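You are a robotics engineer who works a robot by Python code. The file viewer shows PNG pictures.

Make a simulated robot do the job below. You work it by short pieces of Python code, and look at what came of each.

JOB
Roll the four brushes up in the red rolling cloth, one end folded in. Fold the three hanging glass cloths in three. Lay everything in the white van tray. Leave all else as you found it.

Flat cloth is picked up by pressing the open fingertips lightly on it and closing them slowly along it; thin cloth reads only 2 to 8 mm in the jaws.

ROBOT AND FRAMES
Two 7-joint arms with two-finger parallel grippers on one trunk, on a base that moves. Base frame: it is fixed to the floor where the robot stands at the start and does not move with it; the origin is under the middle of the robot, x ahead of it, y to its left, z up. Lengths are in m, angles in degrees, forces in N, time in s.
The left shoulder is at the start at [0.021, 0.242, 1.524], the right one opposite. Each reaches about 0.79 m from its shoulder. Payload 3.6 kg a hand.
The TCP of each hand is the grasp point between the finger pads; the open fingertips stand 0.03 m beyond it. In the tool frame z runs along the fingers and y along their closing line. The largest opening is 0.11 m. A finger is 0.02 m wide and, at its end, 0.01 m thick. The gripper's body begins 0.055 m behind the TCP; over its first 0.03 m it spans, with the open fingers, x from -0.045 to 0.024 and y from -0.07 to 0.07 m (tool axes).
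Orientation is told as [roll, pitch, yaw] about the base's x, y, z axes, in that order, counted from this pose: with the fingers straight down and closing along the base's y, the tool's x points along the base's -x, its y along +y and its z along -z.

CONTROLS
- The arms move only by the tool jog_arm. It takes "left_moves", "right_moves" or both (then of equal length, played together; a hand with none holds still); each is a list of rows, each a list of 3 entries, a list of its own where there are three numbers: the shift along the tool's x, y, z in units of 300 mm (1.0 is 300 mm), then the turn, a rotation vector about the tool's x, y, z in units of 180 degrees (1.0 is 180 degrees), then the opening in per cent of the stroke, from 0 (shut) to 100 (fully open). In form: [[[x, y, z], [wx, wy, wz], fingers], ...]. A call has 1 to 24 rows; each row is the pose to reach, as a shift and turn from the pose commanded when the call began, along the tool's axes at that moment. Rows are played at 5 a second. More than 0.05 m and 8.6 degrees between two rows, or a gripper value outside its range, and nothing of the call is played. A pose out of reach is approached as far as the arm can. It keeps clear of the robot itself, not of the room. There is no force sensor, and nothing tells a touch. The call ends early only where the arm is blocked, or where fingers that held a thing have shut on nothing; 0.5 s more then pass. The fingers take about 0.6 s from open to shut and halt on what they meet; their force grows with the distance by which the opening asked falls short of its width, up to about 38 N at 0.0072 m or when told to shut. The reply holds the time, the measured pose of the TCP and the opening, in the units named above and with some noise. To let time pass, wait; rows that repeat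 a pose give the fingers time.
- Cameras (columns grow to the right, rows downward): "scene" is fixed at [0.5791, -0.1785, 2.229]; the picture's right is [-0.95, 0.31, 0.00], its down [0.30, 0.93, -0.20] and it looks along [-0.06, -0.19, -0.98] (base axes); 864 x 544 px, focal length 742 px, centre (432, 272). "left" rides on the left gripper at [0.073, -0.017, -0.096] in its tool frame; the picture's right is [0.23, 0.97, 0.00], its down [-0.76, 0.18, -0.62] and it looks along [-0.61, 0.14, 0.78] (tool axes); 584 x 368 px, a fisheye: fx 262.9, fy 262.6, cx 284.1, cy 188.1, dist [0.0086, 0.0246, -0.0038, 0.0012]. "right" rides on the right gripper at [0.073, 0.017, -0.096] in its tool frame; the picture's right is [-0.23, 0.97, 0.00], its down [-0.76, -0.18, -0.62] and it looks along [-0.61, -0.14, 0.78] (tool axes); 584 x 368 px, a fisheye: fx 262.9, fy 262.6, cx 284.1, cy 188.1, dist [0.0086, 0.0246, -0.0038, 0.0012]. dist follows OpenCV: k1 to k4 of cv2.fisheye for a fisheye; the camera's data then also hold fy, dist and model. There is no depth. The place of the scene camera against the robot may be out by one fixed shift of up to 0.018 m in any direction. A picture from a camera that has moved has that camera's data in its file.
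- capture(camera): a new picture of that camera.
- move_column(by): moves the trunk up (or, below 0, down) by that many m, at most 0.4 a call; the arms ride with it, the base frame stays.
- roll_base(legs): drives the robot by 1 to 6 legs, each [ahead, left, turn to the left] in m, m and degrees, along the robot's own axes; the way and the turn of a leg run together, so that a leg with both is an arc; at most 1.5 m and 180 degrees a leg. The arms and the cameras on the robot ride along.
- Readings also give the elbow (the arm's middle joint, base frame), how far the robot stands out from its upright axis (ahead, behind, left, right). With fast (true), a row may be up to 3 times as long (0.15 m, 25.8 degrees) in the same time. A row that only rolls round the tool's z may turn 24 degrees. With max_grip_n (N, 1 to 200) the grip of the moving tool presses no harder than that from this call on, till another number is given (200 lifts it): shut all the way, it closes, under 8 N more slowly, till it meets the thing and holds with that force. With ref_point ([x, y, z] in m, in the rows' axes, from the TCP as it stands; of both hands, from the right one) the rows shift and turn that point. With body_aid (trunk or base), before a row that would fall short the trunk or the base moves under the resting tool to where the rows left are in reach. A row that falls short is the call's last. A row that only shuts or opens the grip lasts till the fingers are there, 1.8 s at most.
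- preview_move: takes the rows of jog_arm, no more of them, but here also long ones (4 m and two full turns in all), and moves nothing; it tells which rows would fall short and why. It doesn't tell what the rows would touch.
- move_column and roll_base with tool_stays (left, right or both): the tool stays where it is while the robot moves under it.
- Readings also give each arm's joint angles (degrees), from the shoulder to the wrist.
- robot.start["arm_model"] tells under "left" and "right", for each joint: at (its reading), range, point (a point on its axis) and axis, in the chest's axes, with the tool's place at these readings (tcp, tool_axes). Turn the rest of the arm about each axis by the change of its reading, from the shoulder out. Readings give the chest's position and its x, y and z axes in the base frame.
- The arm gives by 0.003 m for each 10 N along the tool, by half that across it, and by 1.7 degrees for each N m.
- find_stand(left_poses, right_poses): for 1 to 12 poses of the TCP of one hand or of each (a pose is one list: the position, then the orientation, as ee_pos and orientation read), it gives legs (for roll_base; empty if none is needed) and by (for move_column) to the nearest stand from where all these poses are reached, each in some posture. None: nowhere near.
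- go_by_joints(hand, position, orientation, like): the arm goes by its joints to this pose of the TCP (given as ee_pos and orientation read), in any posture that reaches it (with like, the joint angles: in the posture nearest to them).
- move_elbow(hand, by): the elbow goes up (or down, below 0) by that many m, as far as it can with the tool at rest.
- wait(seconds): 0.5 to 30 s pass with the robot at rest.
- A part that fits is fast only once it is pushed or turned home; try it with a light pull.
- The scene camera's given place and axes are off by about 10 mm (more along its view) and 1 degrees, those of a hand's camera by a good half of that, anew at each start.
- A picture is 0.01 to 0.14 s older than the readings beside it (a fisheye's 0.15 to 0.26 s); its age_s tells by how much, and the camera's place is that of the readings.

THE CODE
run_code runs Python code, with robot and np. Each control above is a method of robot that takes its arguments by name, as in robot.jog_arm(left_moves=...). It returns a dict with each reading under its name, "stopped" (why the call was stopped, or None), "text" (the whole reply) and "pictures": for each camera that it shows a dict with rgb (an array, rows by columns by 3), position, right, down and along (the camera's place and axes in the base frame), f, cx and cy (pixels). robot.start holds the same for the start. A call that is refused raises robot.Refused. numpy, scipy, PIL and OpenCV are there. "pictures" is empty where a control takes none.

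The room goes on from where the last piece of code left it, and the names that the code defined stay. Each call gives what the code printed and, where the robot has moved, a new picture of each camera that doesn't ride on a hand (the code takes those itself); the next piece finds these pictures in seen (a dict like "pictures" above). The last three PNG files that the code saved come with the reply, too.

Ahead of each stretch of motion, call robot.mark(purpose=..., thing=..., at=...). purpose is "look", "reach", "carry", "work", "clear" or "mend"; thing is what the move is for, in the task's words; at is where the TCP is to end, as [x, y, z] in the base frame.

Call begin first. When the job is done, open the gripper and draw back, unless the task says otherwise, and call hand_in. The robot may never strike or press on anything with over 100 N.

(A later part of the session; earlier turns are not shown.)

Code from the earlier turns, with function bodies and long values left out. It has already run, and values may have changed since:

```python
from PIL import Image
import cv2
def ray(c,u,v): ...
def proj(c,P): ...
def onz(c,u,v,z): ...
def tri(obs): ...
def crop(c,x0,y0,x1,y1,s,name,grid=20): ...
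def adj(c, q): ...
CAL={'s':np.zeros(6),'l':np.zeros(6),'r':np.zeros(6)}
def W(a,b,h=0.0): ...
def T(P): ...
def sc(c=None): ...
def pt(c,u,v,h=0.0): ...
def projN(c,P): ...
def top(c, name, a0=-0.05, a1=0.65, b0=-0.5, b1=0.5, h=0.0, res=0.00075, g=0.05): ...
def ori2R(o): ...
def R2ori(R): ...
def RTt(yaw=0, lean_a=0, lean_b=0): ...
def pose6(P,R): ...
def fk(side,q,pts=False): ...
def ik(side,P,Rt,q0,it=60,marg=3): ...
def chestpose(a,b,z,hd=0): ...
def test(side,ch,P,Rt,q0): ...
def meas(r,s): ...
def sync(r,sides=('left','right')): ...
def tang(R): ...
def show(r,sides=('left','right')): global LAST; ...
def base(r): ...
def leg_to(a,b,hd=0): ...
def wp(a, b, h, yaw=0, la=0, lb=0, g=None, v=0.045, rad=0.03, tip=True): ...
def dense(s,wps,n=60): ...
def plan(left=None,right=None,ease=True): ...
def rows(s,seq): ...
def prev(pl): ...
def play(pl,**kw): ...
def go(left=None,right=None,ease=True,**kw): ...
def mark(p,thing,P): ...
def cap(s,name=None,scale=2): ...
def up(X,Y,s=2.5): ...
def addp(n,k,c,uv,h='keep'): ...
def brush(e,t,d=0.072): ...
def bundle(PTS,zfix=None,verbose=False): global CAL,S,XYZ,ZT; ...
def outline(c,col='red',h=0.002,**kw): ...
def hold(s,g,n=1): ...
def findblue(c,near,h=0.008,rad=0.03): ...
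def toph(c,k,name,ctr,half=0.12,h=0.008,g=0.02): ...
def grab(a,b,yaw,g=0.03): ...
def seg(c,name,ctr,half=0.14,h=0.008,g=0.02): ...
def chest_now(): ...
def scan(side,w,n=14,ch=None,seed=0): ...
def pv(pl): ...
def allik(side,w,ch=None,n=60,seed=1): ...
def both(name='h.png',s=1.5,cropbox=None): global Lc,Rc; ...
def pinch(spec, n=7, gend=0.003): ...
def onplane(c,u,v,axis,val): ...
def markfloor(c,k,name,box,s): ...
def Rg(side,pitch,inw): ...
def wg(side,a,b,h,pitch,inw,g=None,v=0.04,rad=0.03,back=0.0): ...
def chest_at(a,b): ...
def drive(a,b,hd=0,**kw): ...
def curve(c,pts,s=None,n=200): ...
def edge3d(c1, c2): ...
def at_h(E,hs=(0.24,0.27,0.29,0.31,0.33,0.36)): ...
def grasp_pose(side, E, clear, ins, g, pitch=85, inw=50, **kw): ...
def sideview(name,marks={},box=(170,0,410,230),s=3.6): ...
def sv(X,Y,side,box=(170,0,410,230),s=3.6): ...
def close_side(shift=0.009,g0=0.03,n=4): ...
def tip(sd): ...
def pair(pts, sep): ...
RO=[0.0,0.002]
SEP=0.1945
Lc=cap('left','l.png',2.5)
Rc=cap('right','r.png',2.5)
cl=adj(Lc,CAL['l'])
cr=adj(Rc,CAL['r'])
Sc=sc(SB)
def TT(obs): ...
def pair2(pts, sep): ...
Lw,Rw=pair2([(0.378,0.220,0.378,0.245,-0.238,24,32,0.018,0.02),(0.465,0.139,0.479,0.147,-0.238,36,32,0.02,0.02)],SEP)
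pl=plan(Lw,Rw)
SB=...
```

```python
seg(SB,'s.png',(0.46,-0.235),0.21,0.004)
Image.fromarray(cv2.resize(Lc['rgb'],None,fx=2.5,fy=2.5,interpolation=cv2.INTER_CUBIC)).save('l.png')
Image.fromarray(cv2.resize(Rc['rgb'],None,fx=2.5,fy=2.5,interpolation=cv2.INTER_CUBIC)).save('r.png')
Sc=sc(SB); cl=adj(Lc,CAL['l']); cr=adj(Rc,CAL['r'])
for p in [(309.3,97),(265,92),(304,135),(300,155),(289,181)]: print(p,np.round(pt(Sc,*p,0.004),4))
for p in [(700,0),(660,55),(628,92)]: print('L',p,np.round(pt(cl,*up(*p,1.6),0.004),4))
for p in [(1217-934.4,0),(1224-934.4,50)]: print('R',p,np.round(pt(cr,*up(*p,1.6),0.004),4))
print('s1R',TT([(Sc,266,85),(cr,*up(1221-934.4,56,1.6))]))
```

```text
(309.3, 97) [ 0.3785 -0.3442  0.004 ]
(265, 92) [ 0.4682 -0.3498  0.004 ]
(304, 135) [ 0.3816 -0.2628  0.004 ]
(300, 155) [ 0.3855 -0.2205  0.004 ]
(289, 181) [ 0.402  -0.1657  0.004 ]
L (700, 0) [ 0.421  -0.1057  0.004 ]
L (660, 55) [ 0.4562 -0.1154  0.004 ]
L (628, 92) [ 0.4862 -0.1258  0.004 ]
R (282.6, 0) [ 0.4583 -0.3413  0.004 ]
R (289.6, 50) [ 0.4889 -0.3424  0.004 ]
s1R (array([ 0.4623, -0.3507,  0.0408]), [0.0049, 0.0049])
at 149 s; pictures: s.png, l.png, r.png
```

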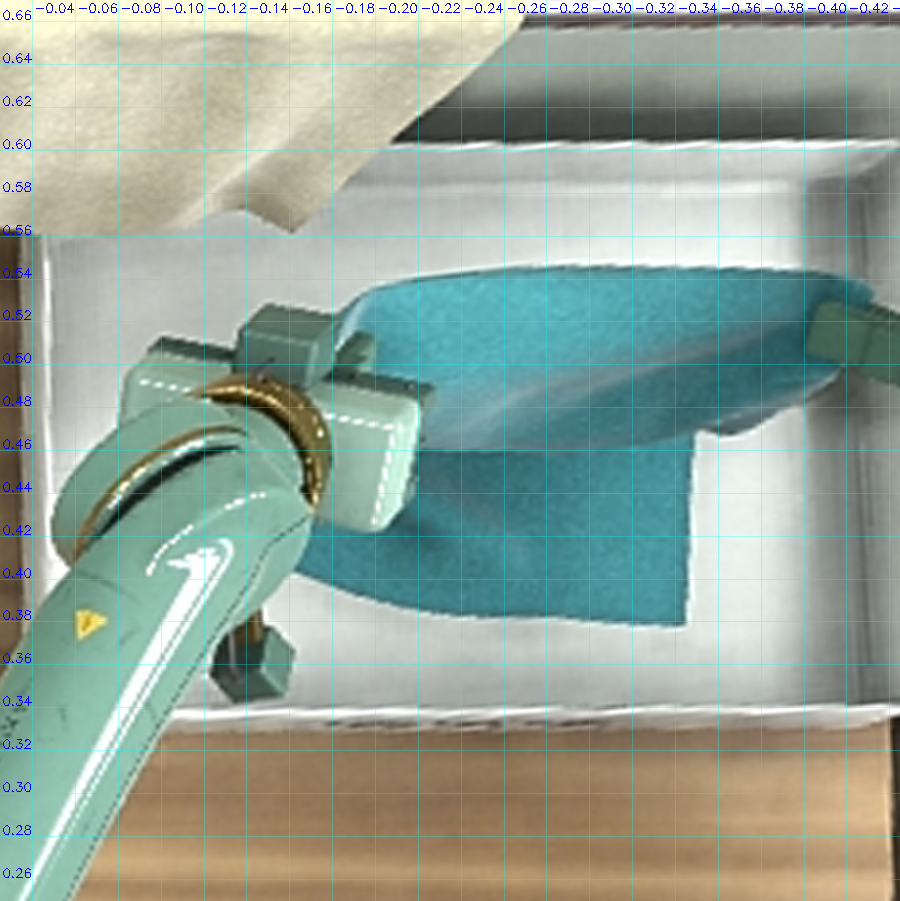

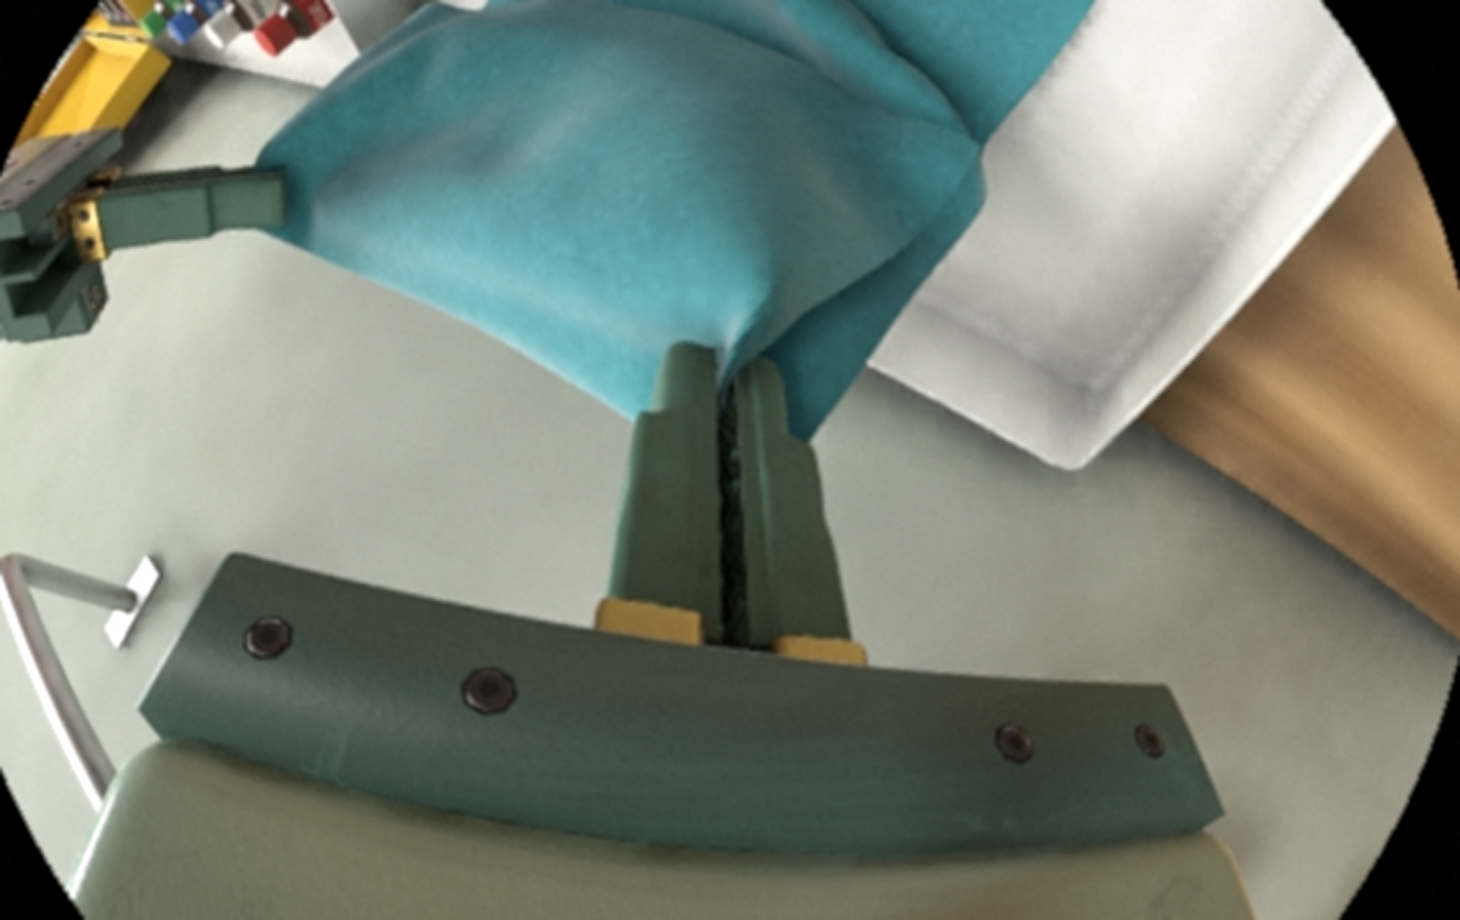

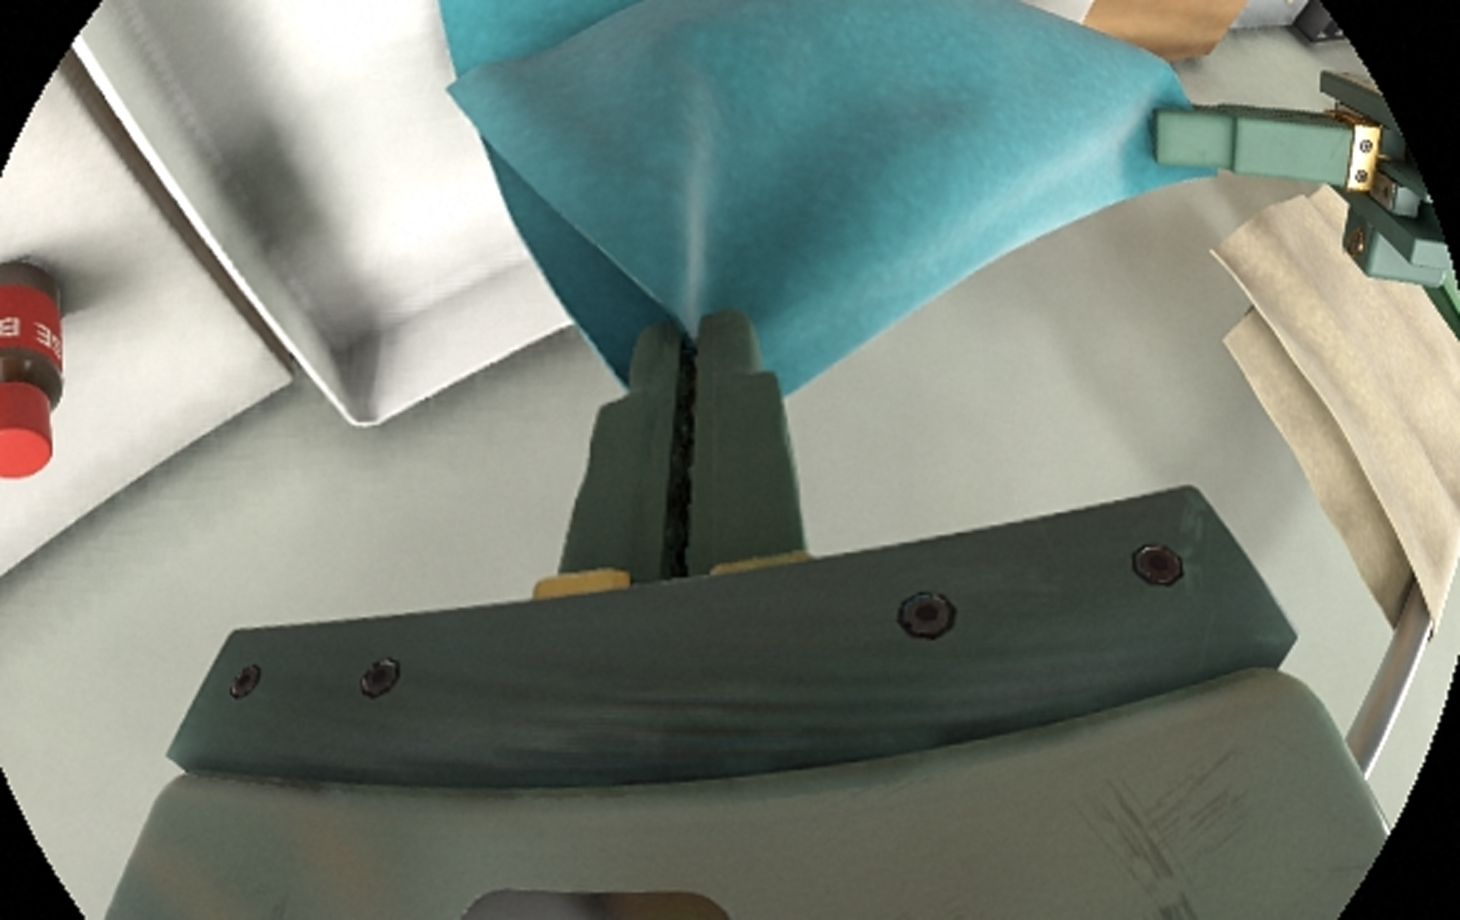

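```python
def avg(cam,n=6):
    cs=[cap(cam) for _ in range(n)]; c=dict(cs[0]); c['rgb']=np.mean([x['rgb'].astype(float) for x in cs],0); return c
def enh(c,box,s,name,ch=1,lo=None,hi=None):
    x0,y0,x1,y1=box; im=c['rgb'][y0:y1,x0:x1].astype(np.float32)
    g=im[...,1]*0.5+im[...,2]*0.5
    lo=np.percentile(g,1) if lo is None else lo; hi=np.percentile(g,70) if hi is None else hi
    im=np.clip((im-lo*0.7)/(hi*1.1-lo*0.7),0,1)*255
    Image.fromarray(np.clip(cv2.resize(im,None,fx=s,fy=s,interpolation=cv2.INTER_CUBIC),0,255).astype(np.uint8)).save(name)
La=avg('left'); Sa=avg('scene')
enh(La,(220,0,460,190),6,'l.png',lo=60,hi=170); enh(Sa,(215,45,325,200),7,'s.png',lo=60,hi=190)
```

```text
at 150 s; pictures: l.png, s.png
```

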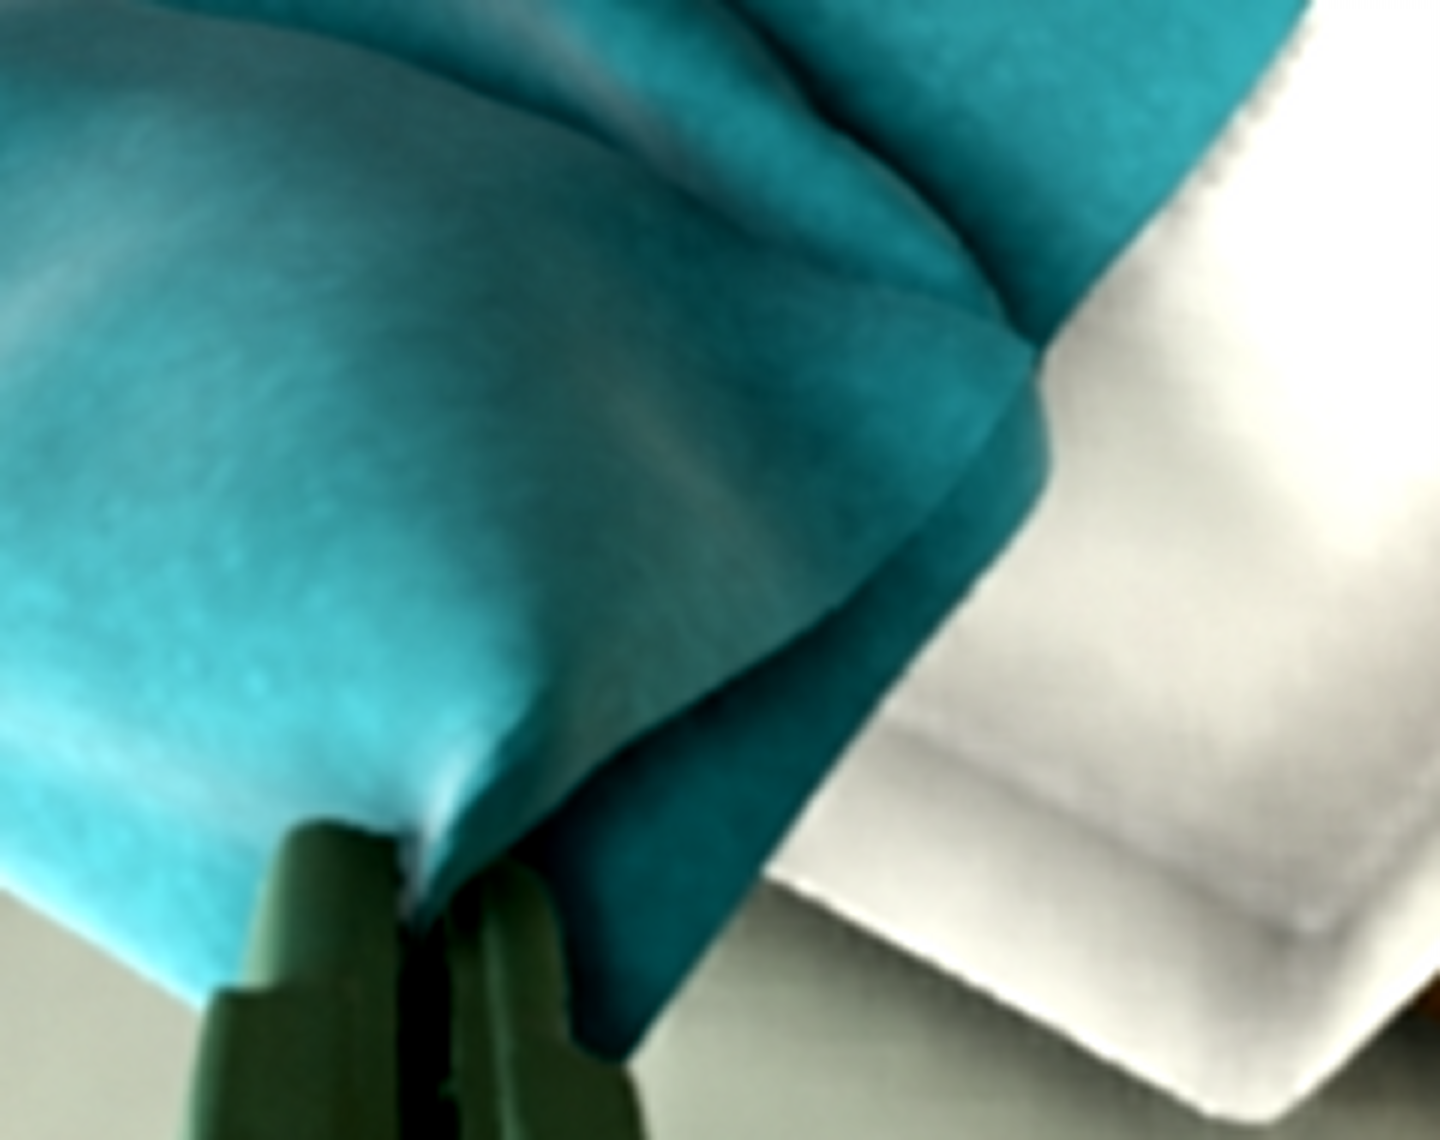

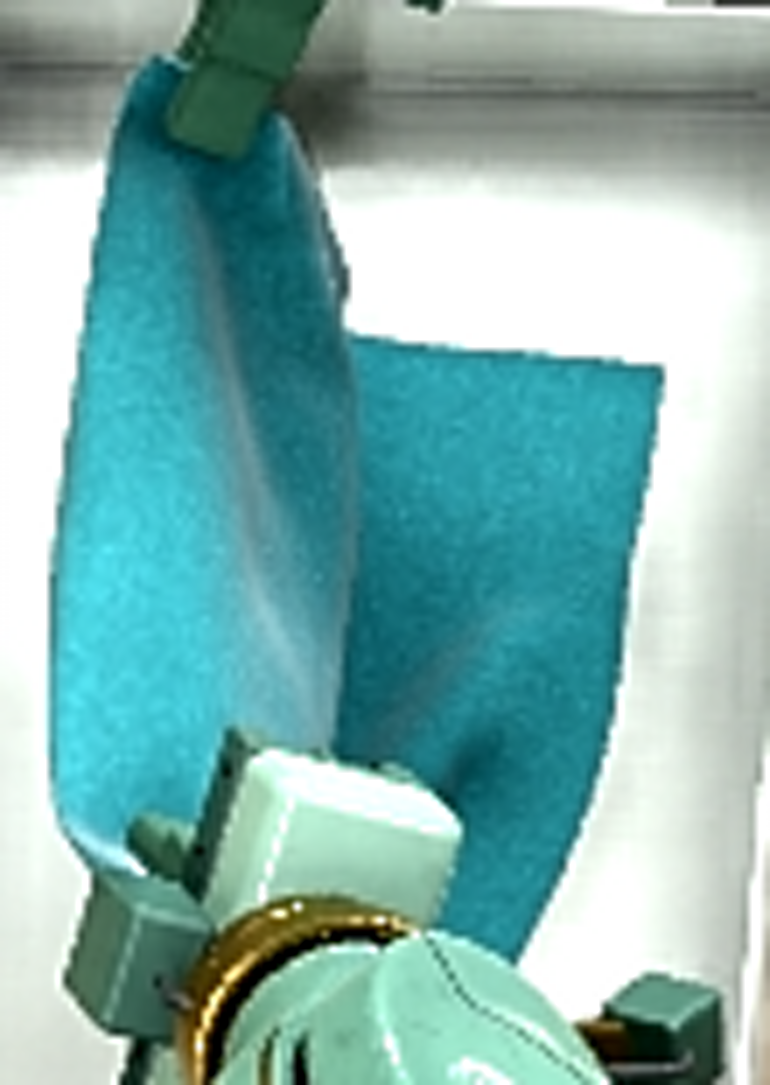

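```python
Lw,Rw=pair2([(0.462,0.187,0.460,0.178,-0.238,38,32,0.014,0.02)],SEP)
pl=plan(Lw,Rw); print(len(pl['left']),pv(pl))
mark('mend','teal glass cloth: lift the pleat out of its bottom layer',Lw[-1]['P'])
r=play(pl)
SB=cap('scene'); crop(SB,180,0,380,260,4,'s.png')
both('h.png',1.6)
```

```text
5 every row is in reach
left T [ 0.4464 -0.126   0.208 ] ang [-22.1  31.3 -38.3] w 0.0021 | meas-cmd mm [ 0.  -1.1  1. ] deg [-0.1  0.3  0.1] q [69, 30, -68, 68, 92, -50, 31]
right T [ 0.4446 -0.3509  0.1996] ang [22.4 31.4 38.6] w 0.0018 | meas-cmd mm [ 0.2  0.2 -0.4] deg [ 0.2  0.1 -0. ] q [68, 24, -68, 66, 87, -49, 34]
at 151 s; pictures: scene, s.png, h.png
```

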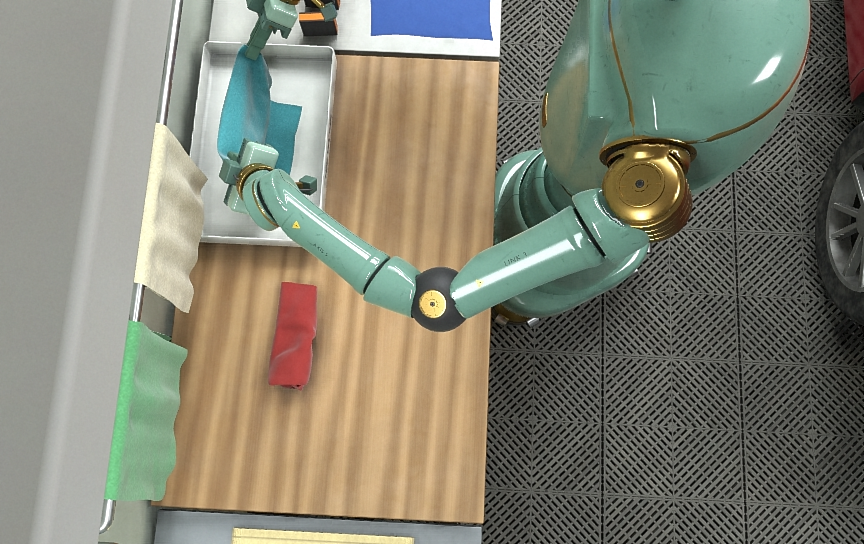

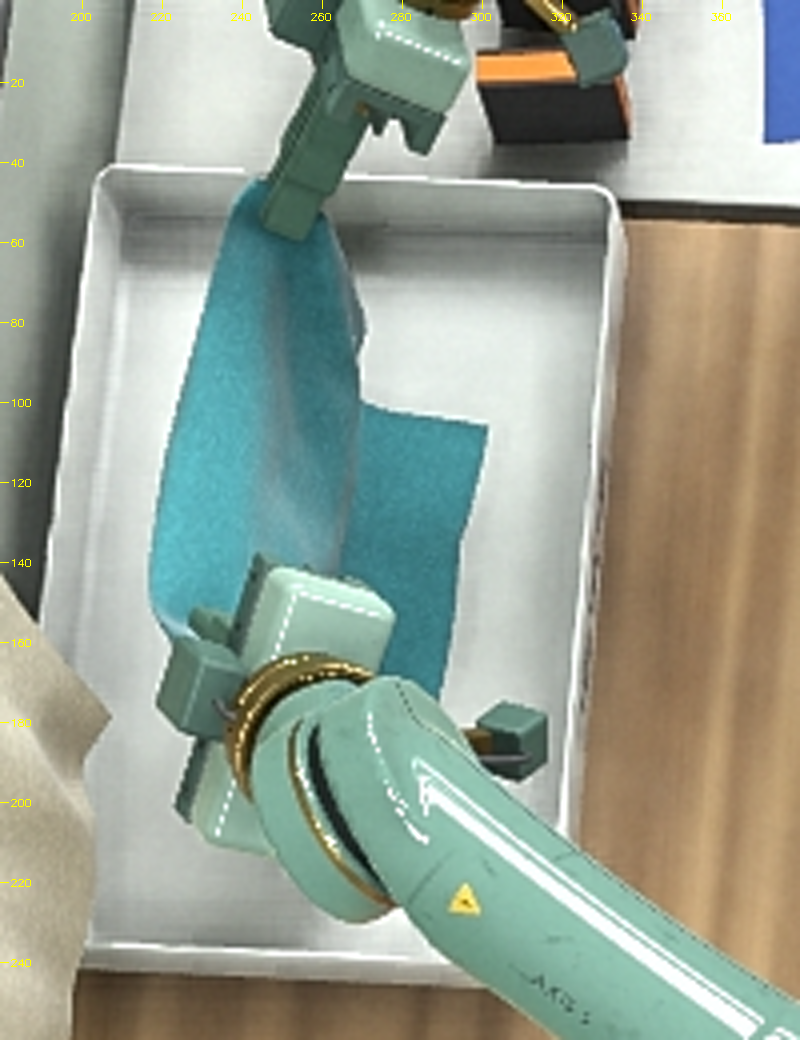

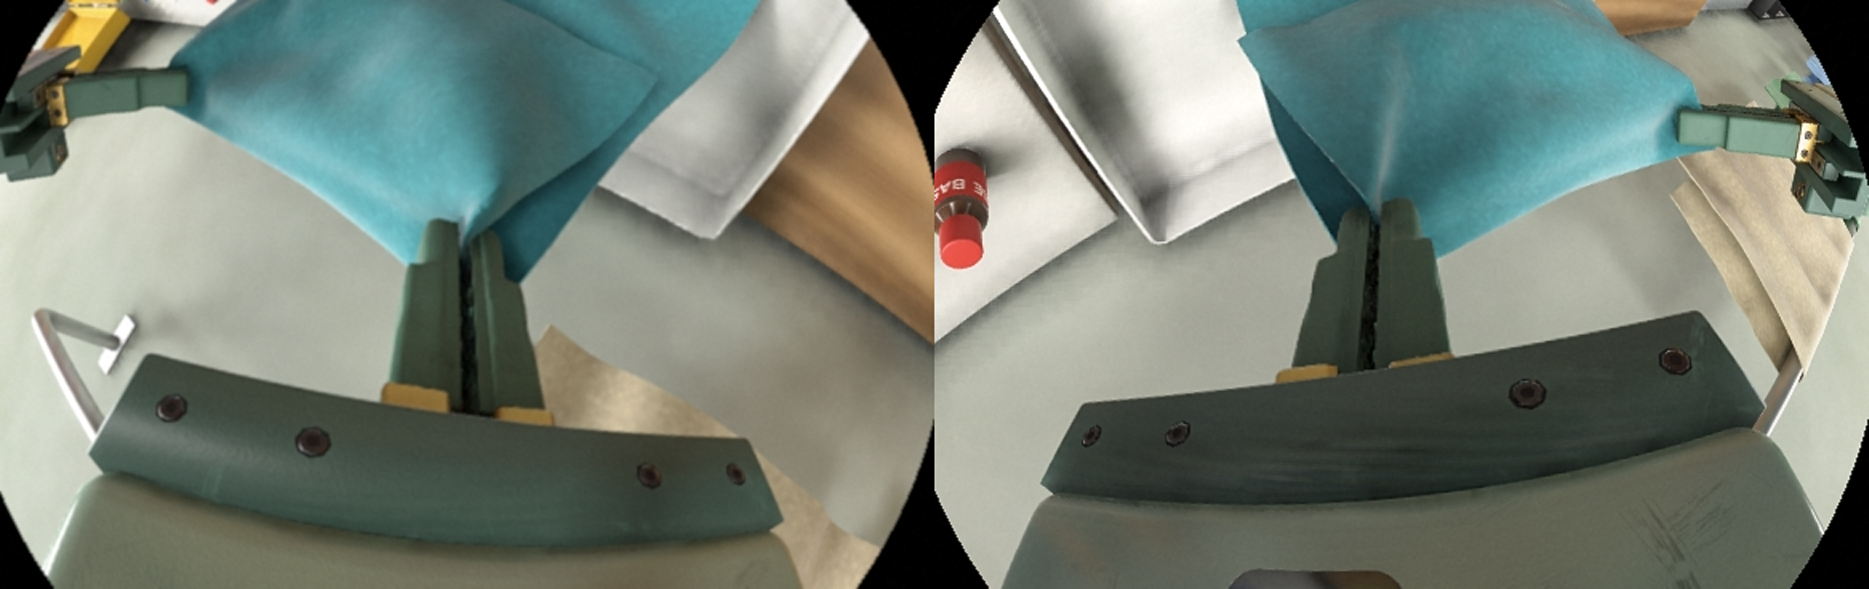

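```python
Sc=sc(SB); cl=adj(Lc,CAL['l']); cr=adj(Rc,CAL['r'])
for p in [(301,105.5),(270,100),(294.5,135),(292,160),(289.5,174)]: print(p,np.round(pt(Sc,*p,0.004),4))
for p in [(760,0),(720,65),(655,115)]: print('L',p,np.round(pt(cl,*up(*p,1.6),0.004),4))
for p in [(1237-934.4,0),(1245-934.4,32)]: print('R',p,np.round(pt(cr,*up(*p,1.6),0.004),4))
print('s1R',TT([(Sc,271,82),(cr,*up(1238-934.4,41,1.6))]))
for h in (0.05,0.06,0.07,0.08,0.09): 
    P=pt(cl,*up(658,73,1.6),h); print('s1L',np.round(P,4),round(np.linalg.norm(P-tip('left')),3), np.round((proj(cr,W(*P))+.5)*2.5))
Image.fromarray(cv2.resize(Lc['rgb'],None,fx=2.5,fy=2.5,interpolation=cv2.INTER_CUBIC)).save('l.png')
Image.fromarray(cv2.resize(Rc['rgb'],None,fx=2.5,fy=2.5,interpolation=cv2.INTER_CUBIC)).save('r.png')
```

```text
(301, 105.5) [ 0.3934 -0.325   0.004 ]
(270, 100) [ 0.4564 -0.3332  0.004 ]
(294.5, 135) [ 0.4003 -0.2617  0.004 ]
(292, 160) [ 0.4003 -0.2093  0.004 ]
(289.5, 174) [ 0.4024 -0.1801  0.004 ]
L (760, 0) [ 0.4319 -0.0803  0.004 ]
L (720, 65) [ 0.4799 -0.0861  0.004 ]
L (655, 115) [ 0.5396 -0.1123  0.004 ]
R (302.6, 0) [ 0.4648 -0.3218  0.004 ]
R (310.6, 32) [ 0.4889 -0.3194  0.004 ]
s1R (array([ 0.4441, -0.342 ,  0.0709]), [0.0035, 0.0035])
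s1L [ 0.4705 -0.1138  0.05  ] 0.14 [942. -10.]
s1L [ 0.463  -0.1126  0.06  ] 0.13 [963. -12.]
s1L [ 0.4555 -0.1114  0.07  ] 0.121 [986. -13.]
s1L [ 0.4481 -0.1103  0.08  ] 0.112 [1010.  -14.]
s1L [ 0.4406 -0.1091  0.09  ] 0.104 [1035.  -15.]
at 151 s; pictures: l.png, r.png
```

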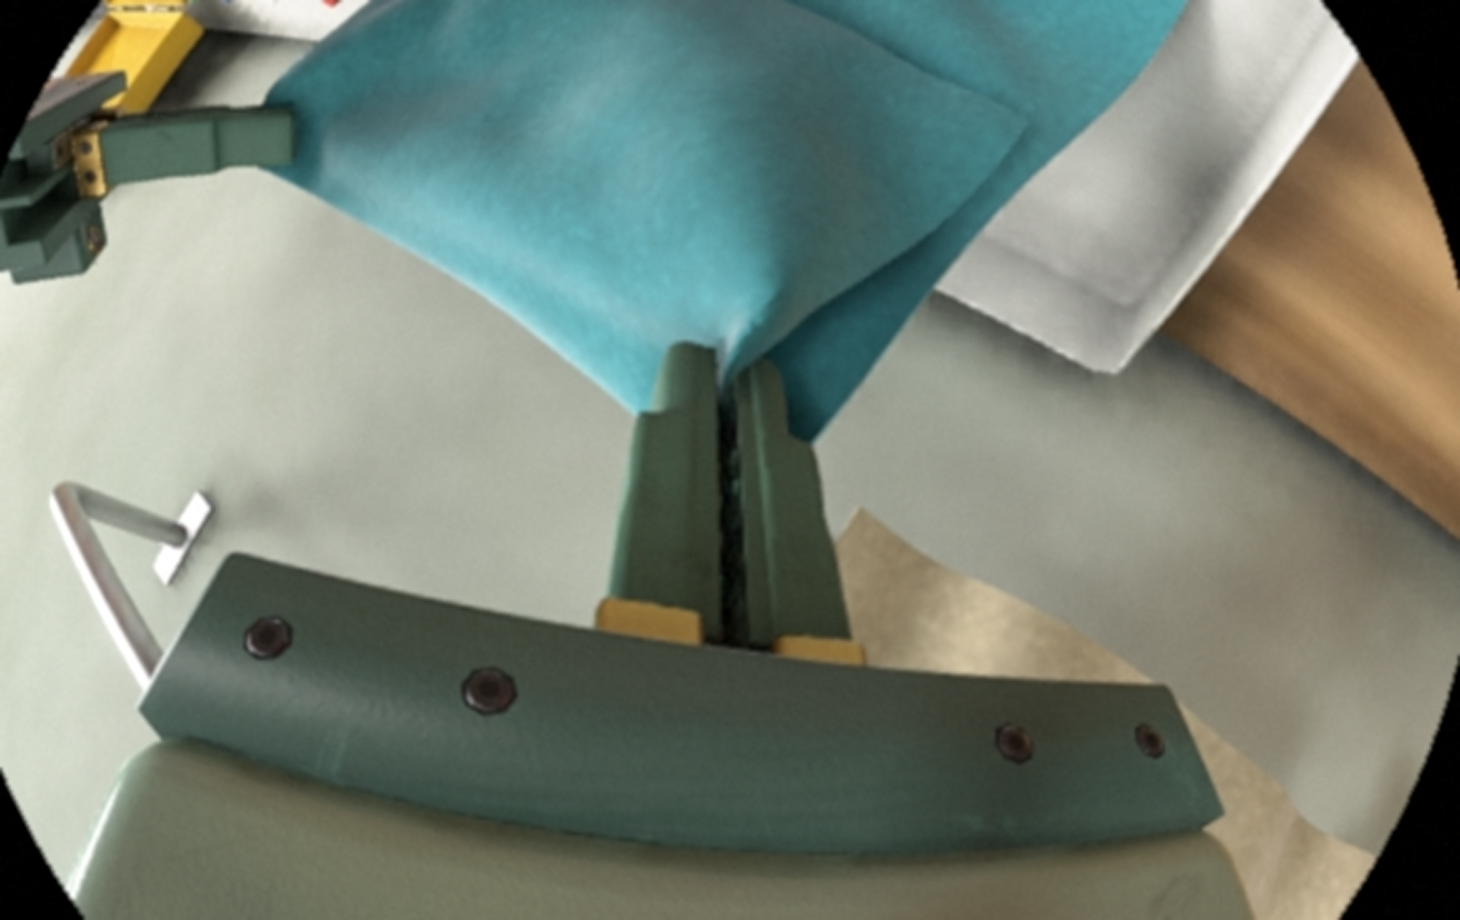

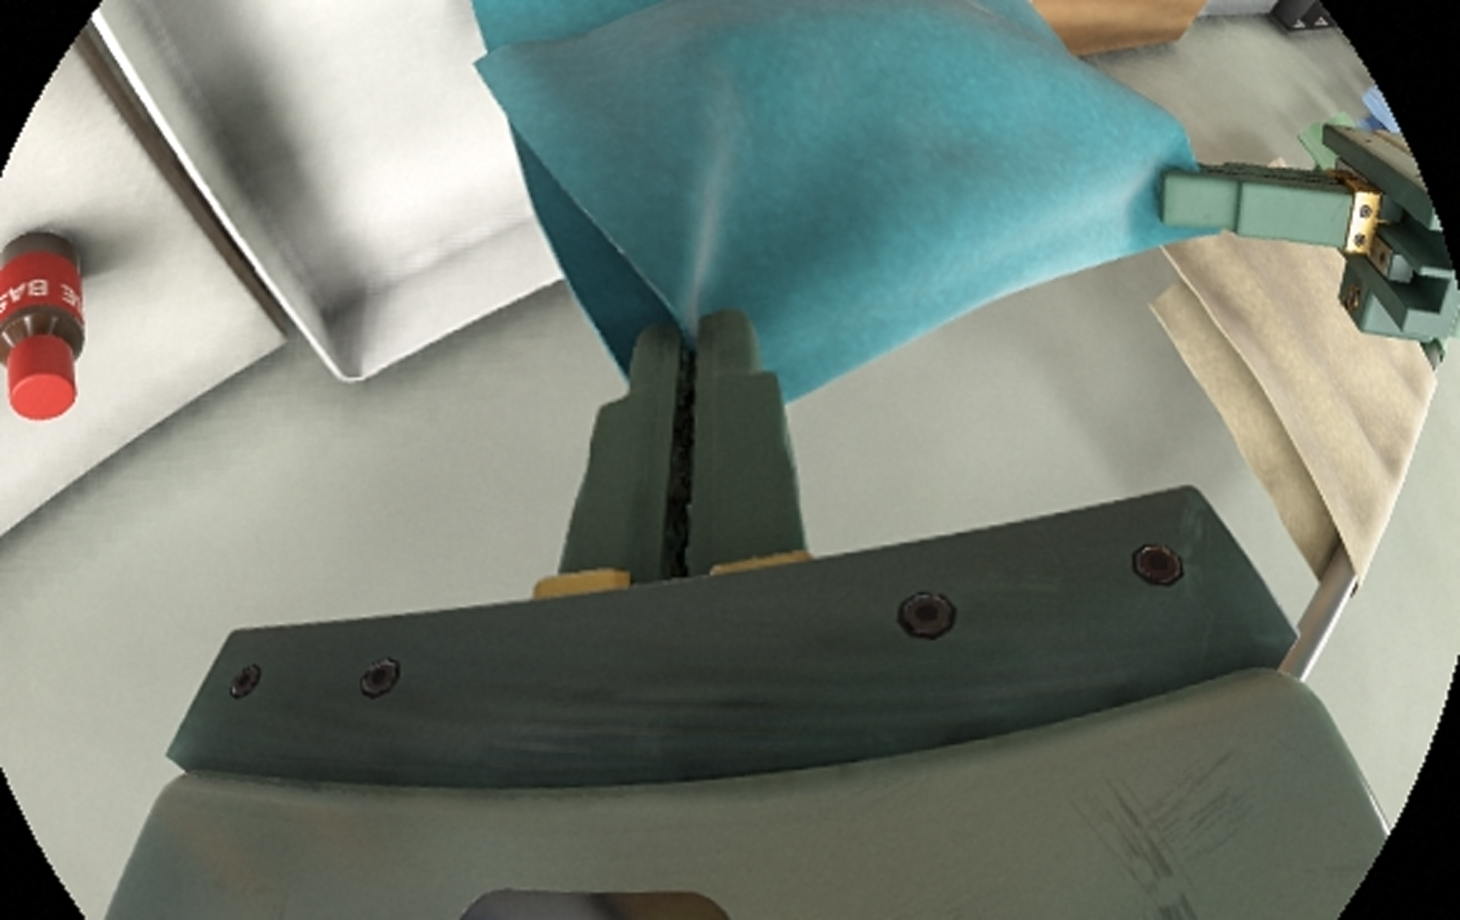

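```python
Lw,Rw=pair2([(0.510,0.128,0.503,0.126,-0.240,45,32,0.014,0.02)],SEP)
pl=plan(Lw,Rw); print(len(pl['left']),pv(pl))
mark('work','teal glass cloth: lay its first third in the tray',Lw[-1]['P'])
r=play(pl)
SB=cap('scene'); crop(SB,180,0,380,260,4,'s.png')
both('h.png',1.6)
```

```text
7 every row is in reach
left T [ 0.492  -0.1278  0.1467] ang [-28.1  36.8 -41.8] w 0.0021 | meas-cmd mm [ 0.  -0.9  0.7] deg [-0.2 -0.1 -0.1] q [64, 17, -60, 42, 98, -39, -2]
right T [ 0.4854 -0.3534  0.1454] ang [27.8 36.6 41.5] w 0.0018 | meas-cmd mm [ 0.4 -0.3 -0.6] deg [0.1 0.2 0.1] q [64, 13, -61, 42, 92, -38, 4]
at 153 s; pictures: scene, s.png, h.png
```

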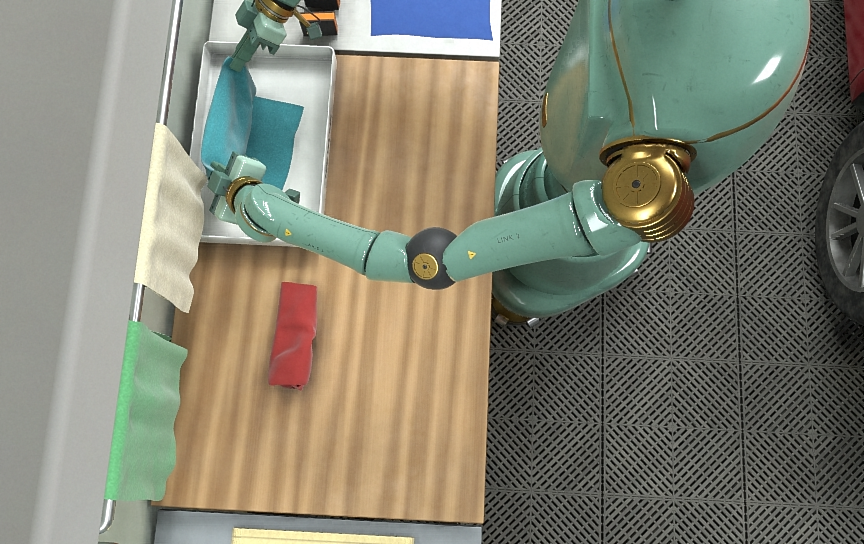

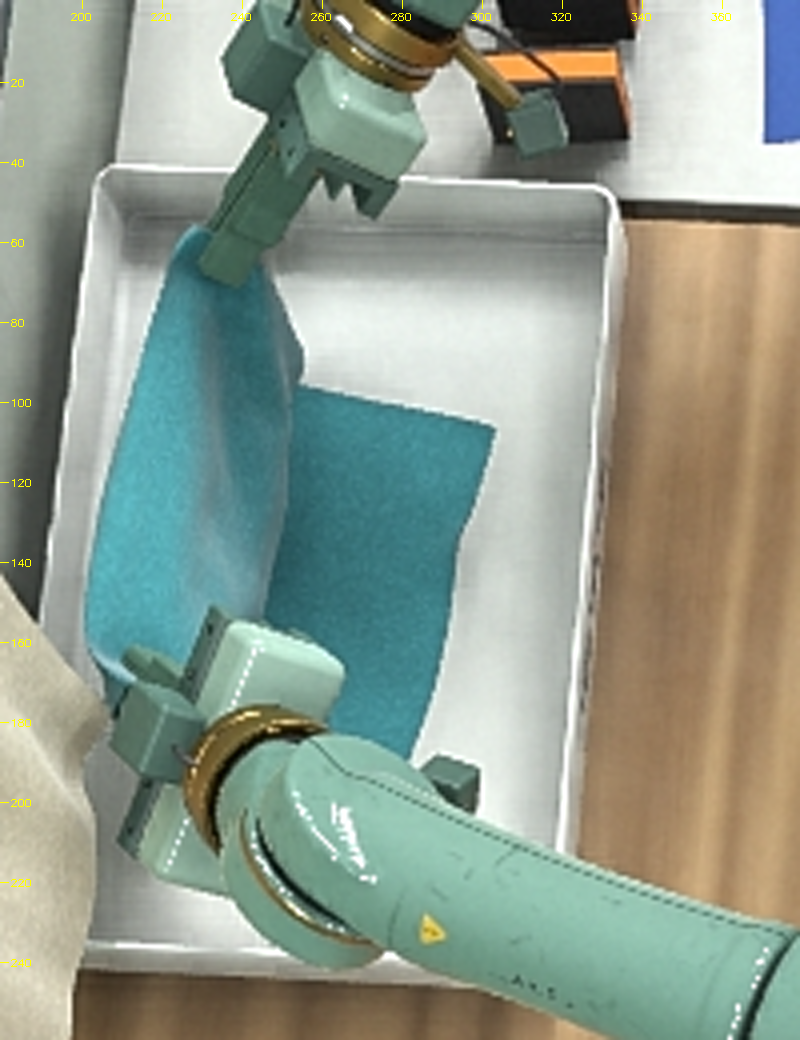

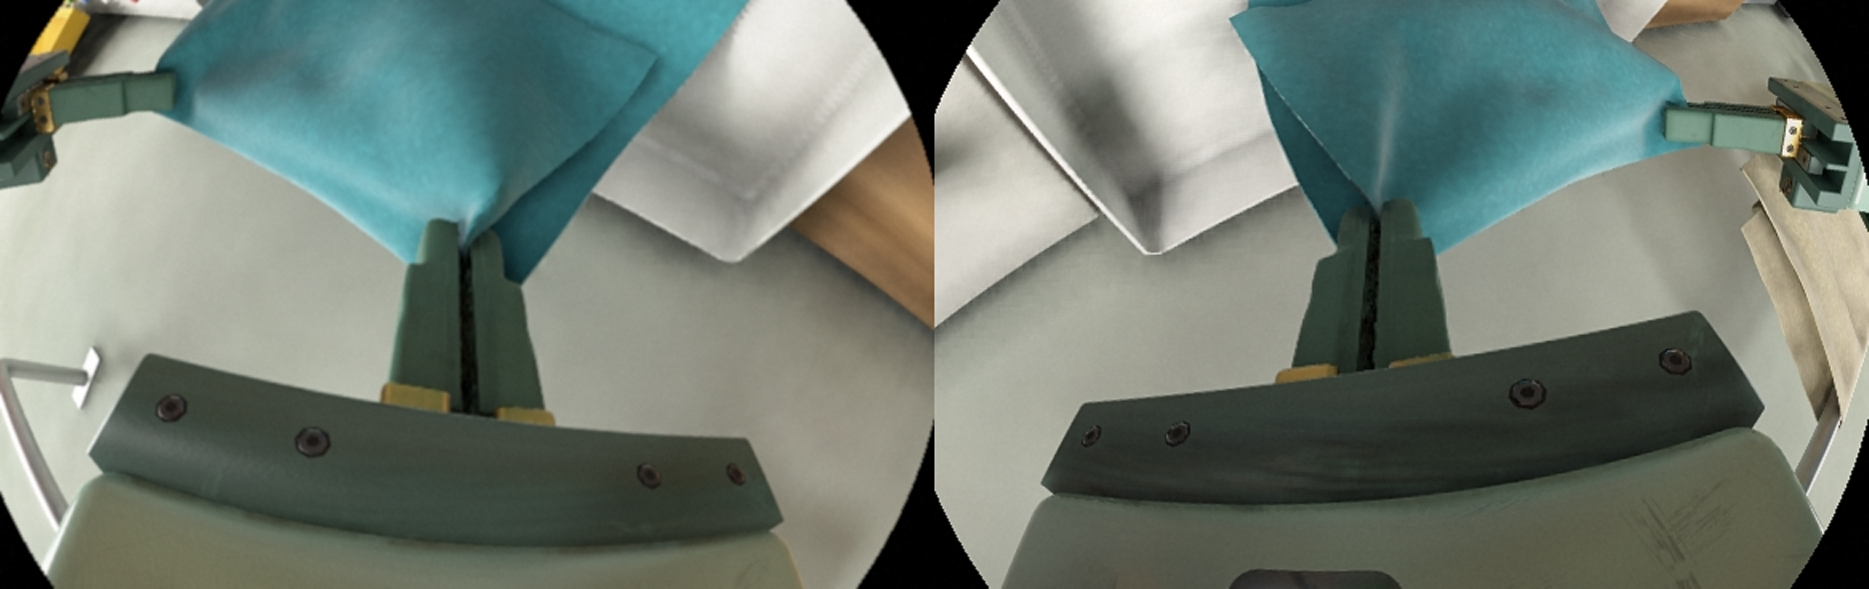

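```python
Sc=sc(SB); cl=adj(Lc,CAL['l']); cr=adj(Rc,CAL['r'])
for p in [(303,106),(255,95.3),(294,135),(290.5,162),(282.5,188)]: print(p,np.round(pt(Sc,*p,0.004),4))
for p in [(748,0),(700,68),(655,115)]: print('L',p,np.round(pt(cl,*up(*p,1.6),0.004),4))
print('s1R',TT([(Sc,255,90),(cr,*up(1229-934.4,18,1.6))]))
for h in (0.005,0.015,0.025): 
    P=pt(cl,*up(658,54,1.6),h); print('s1L',np.round(P,4),round(np.linalg.norm(P-tip('left')),3))
    P=pt(cr,*up(1229-934.4,18,1.6),h); print('s1R',np.round(P,4),round(np.linalg.norm(P-tip('right')),3))
```

```text
(303, 106) [ 0.3893 -0.3241  0.004 ]
(255, 95.3) [ 0.4874 -0.3416  0.004 ]
(294, 135) [ 0.4013 -0.2616  0.004 ]
(290.5, 162) [ 0.4028 -0.205   0.004 ]
(282.5, 188) [ 0.4132 -0.1507  0.004 ]
L (748, 0) [ 0.4697 -0.0897  0.004 ]
L (700, 68) [ 0.5118 -0.0974  0.004 ]
L (655, 115) [ 0.5553 -0.11    0.004 ]
s1R (array([ 0.4867, -0.3479,  0.0187]), [0.0025, 0.0025])
s1L [ 0.5133 -0.1168  0.005 ] 0.126
s1R [ 0.5001 -0.345   0.005 ] 0.123
s1L [ 0.5044 -0.1153  0.015 ] 0.116
s1R [ 0.4923 -0.3478  0.015 ] 0.114
s1L [ 0.4954 -0.1138  0.025 ] 0.108
s1R [ 0.4844 -0.3506  0.025 ] 0.106
at 153 s; pictures: none, as the robot has not moved
```

```python
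Lw,Rw=pair2([(0.518,0.114,0.503,0.112,-0.238,45,32,0.012,0.01),(0.468,0.080,0.445,0.080,-0.226,30,30,0.016,0.03),(0.412,0.020,0.386,0.020,-0.214,12,26,0.014,0.02)],SEP)
pl=plan(Lw,Rw); t=pv(pl); print(len(pl['left']),t)
if t.startswith('every'):
    mark('work','teal glass cloth: fold the other two thirds over the first',Lw[-1]['P'])
    r=play(pl)
    SB=cap('scene'); crop(SB,180,0,380,260,4,'s.png')
    both('h.png',1.6)
```

```text
12 every row is in reach
left T [ 0.4065 -0.1054  0.0474] ang [ -5.5  10.7 -26.6] w 0.0021 | meas-cmd mm [ 0.1 -0.9  1. ] deg [-0.1  0.  -0.2] q [64, 14, -68, 32, 107, -66, 20]
right T [ 0.3806 -0.3233  0.0479] ang [ 5.5 10.9 26.6] w 0.0018 | meas-cmd mm [ 0.2  0.2 -0.5] deg [ 0.1 -0.2  0.1] q [62, 10, -72, 43, 96, -62, 36]
at 156 s; pictures: scene, s.png, h.png
```

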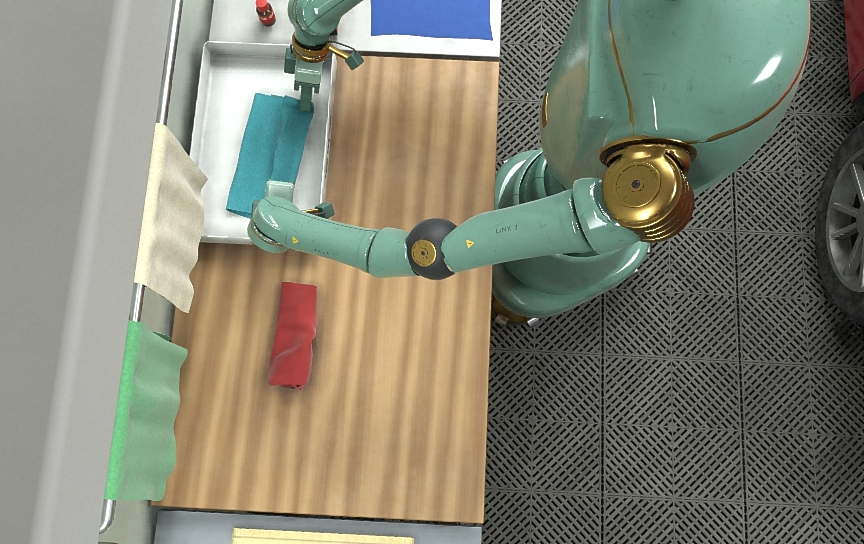

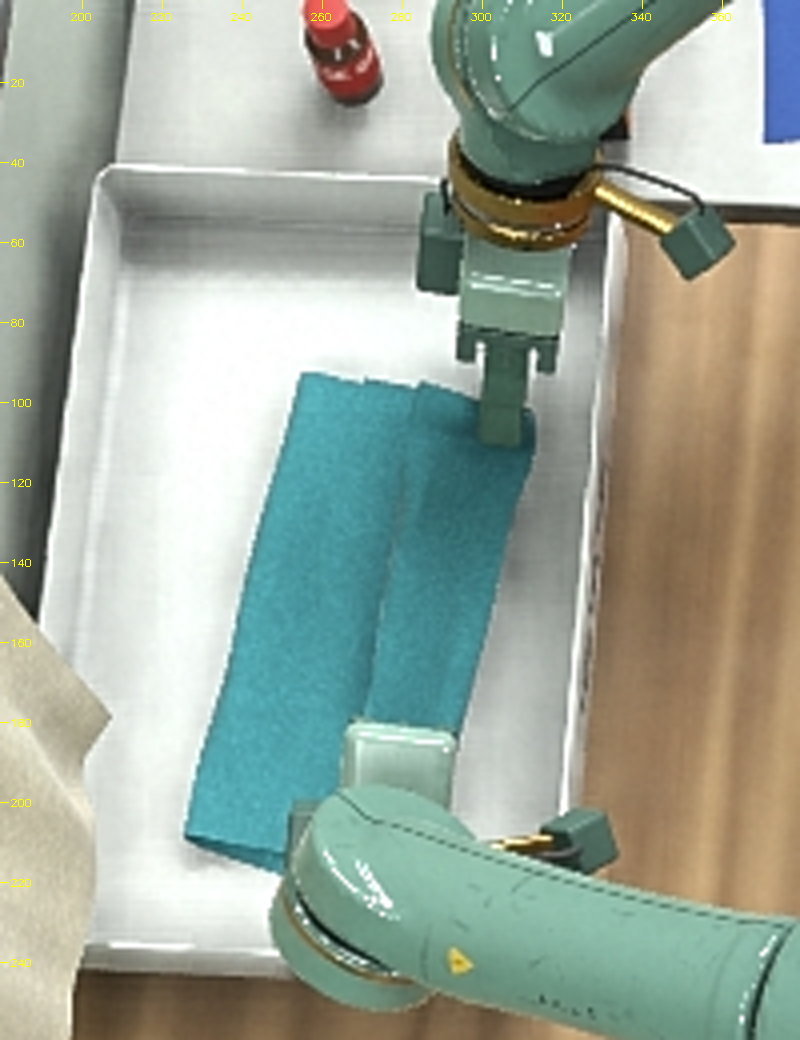

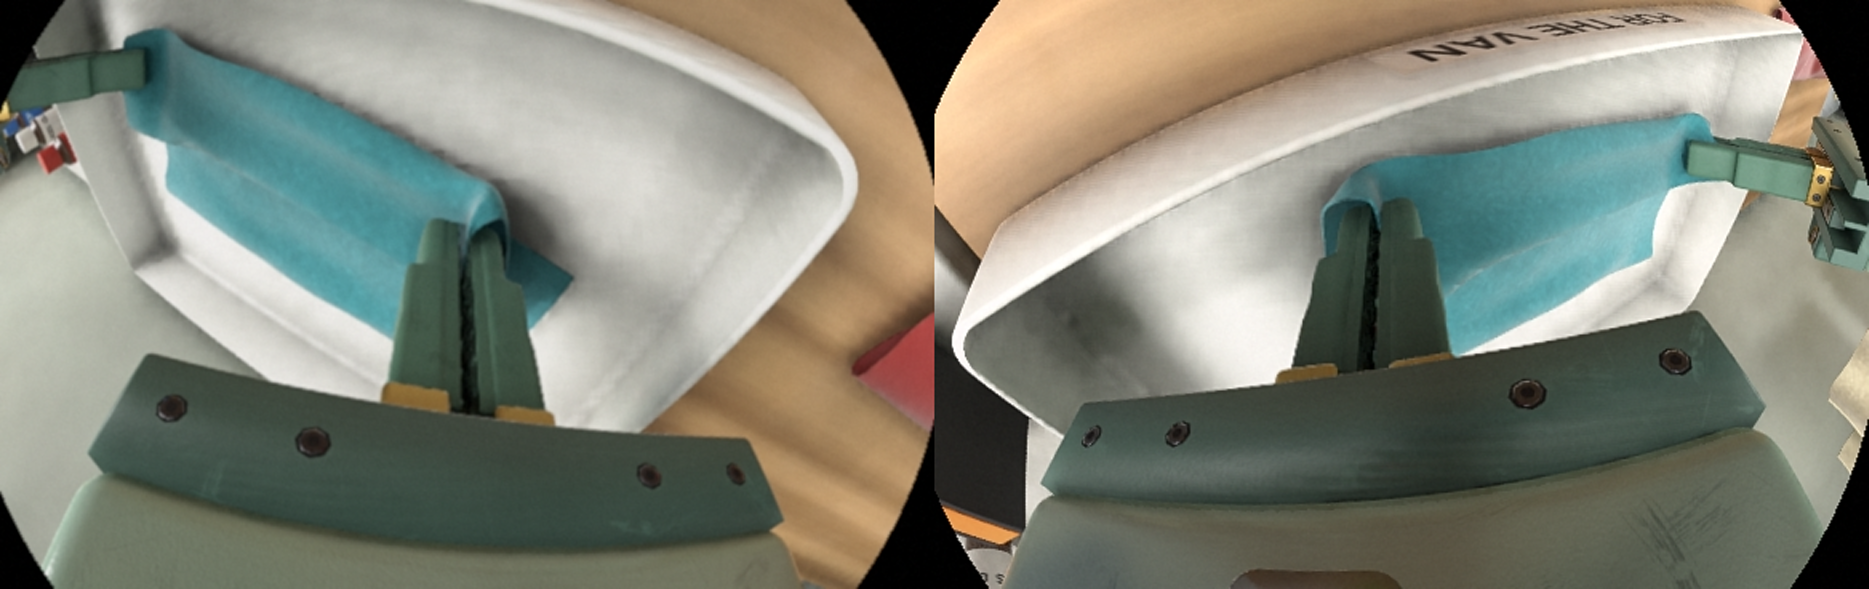

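```python
Sa=avg('scene'); La=avg('left'); Ra=avg('right')
S8=dict(Sa); S8['rgb']=Sa['rgb'].astype(np.uint8)
seg(S8,'s.png',(0.45,-0.22),0.15,0.012)
enh(La,(50,0,390,230),4.4,'l.png',lo=40,hi=190); enh(Ra,(210,50,510,240),5,'r.png',lo=40,hi=190)
```

```text
at 156 s; pictures: s.png, l.png, r.png
```

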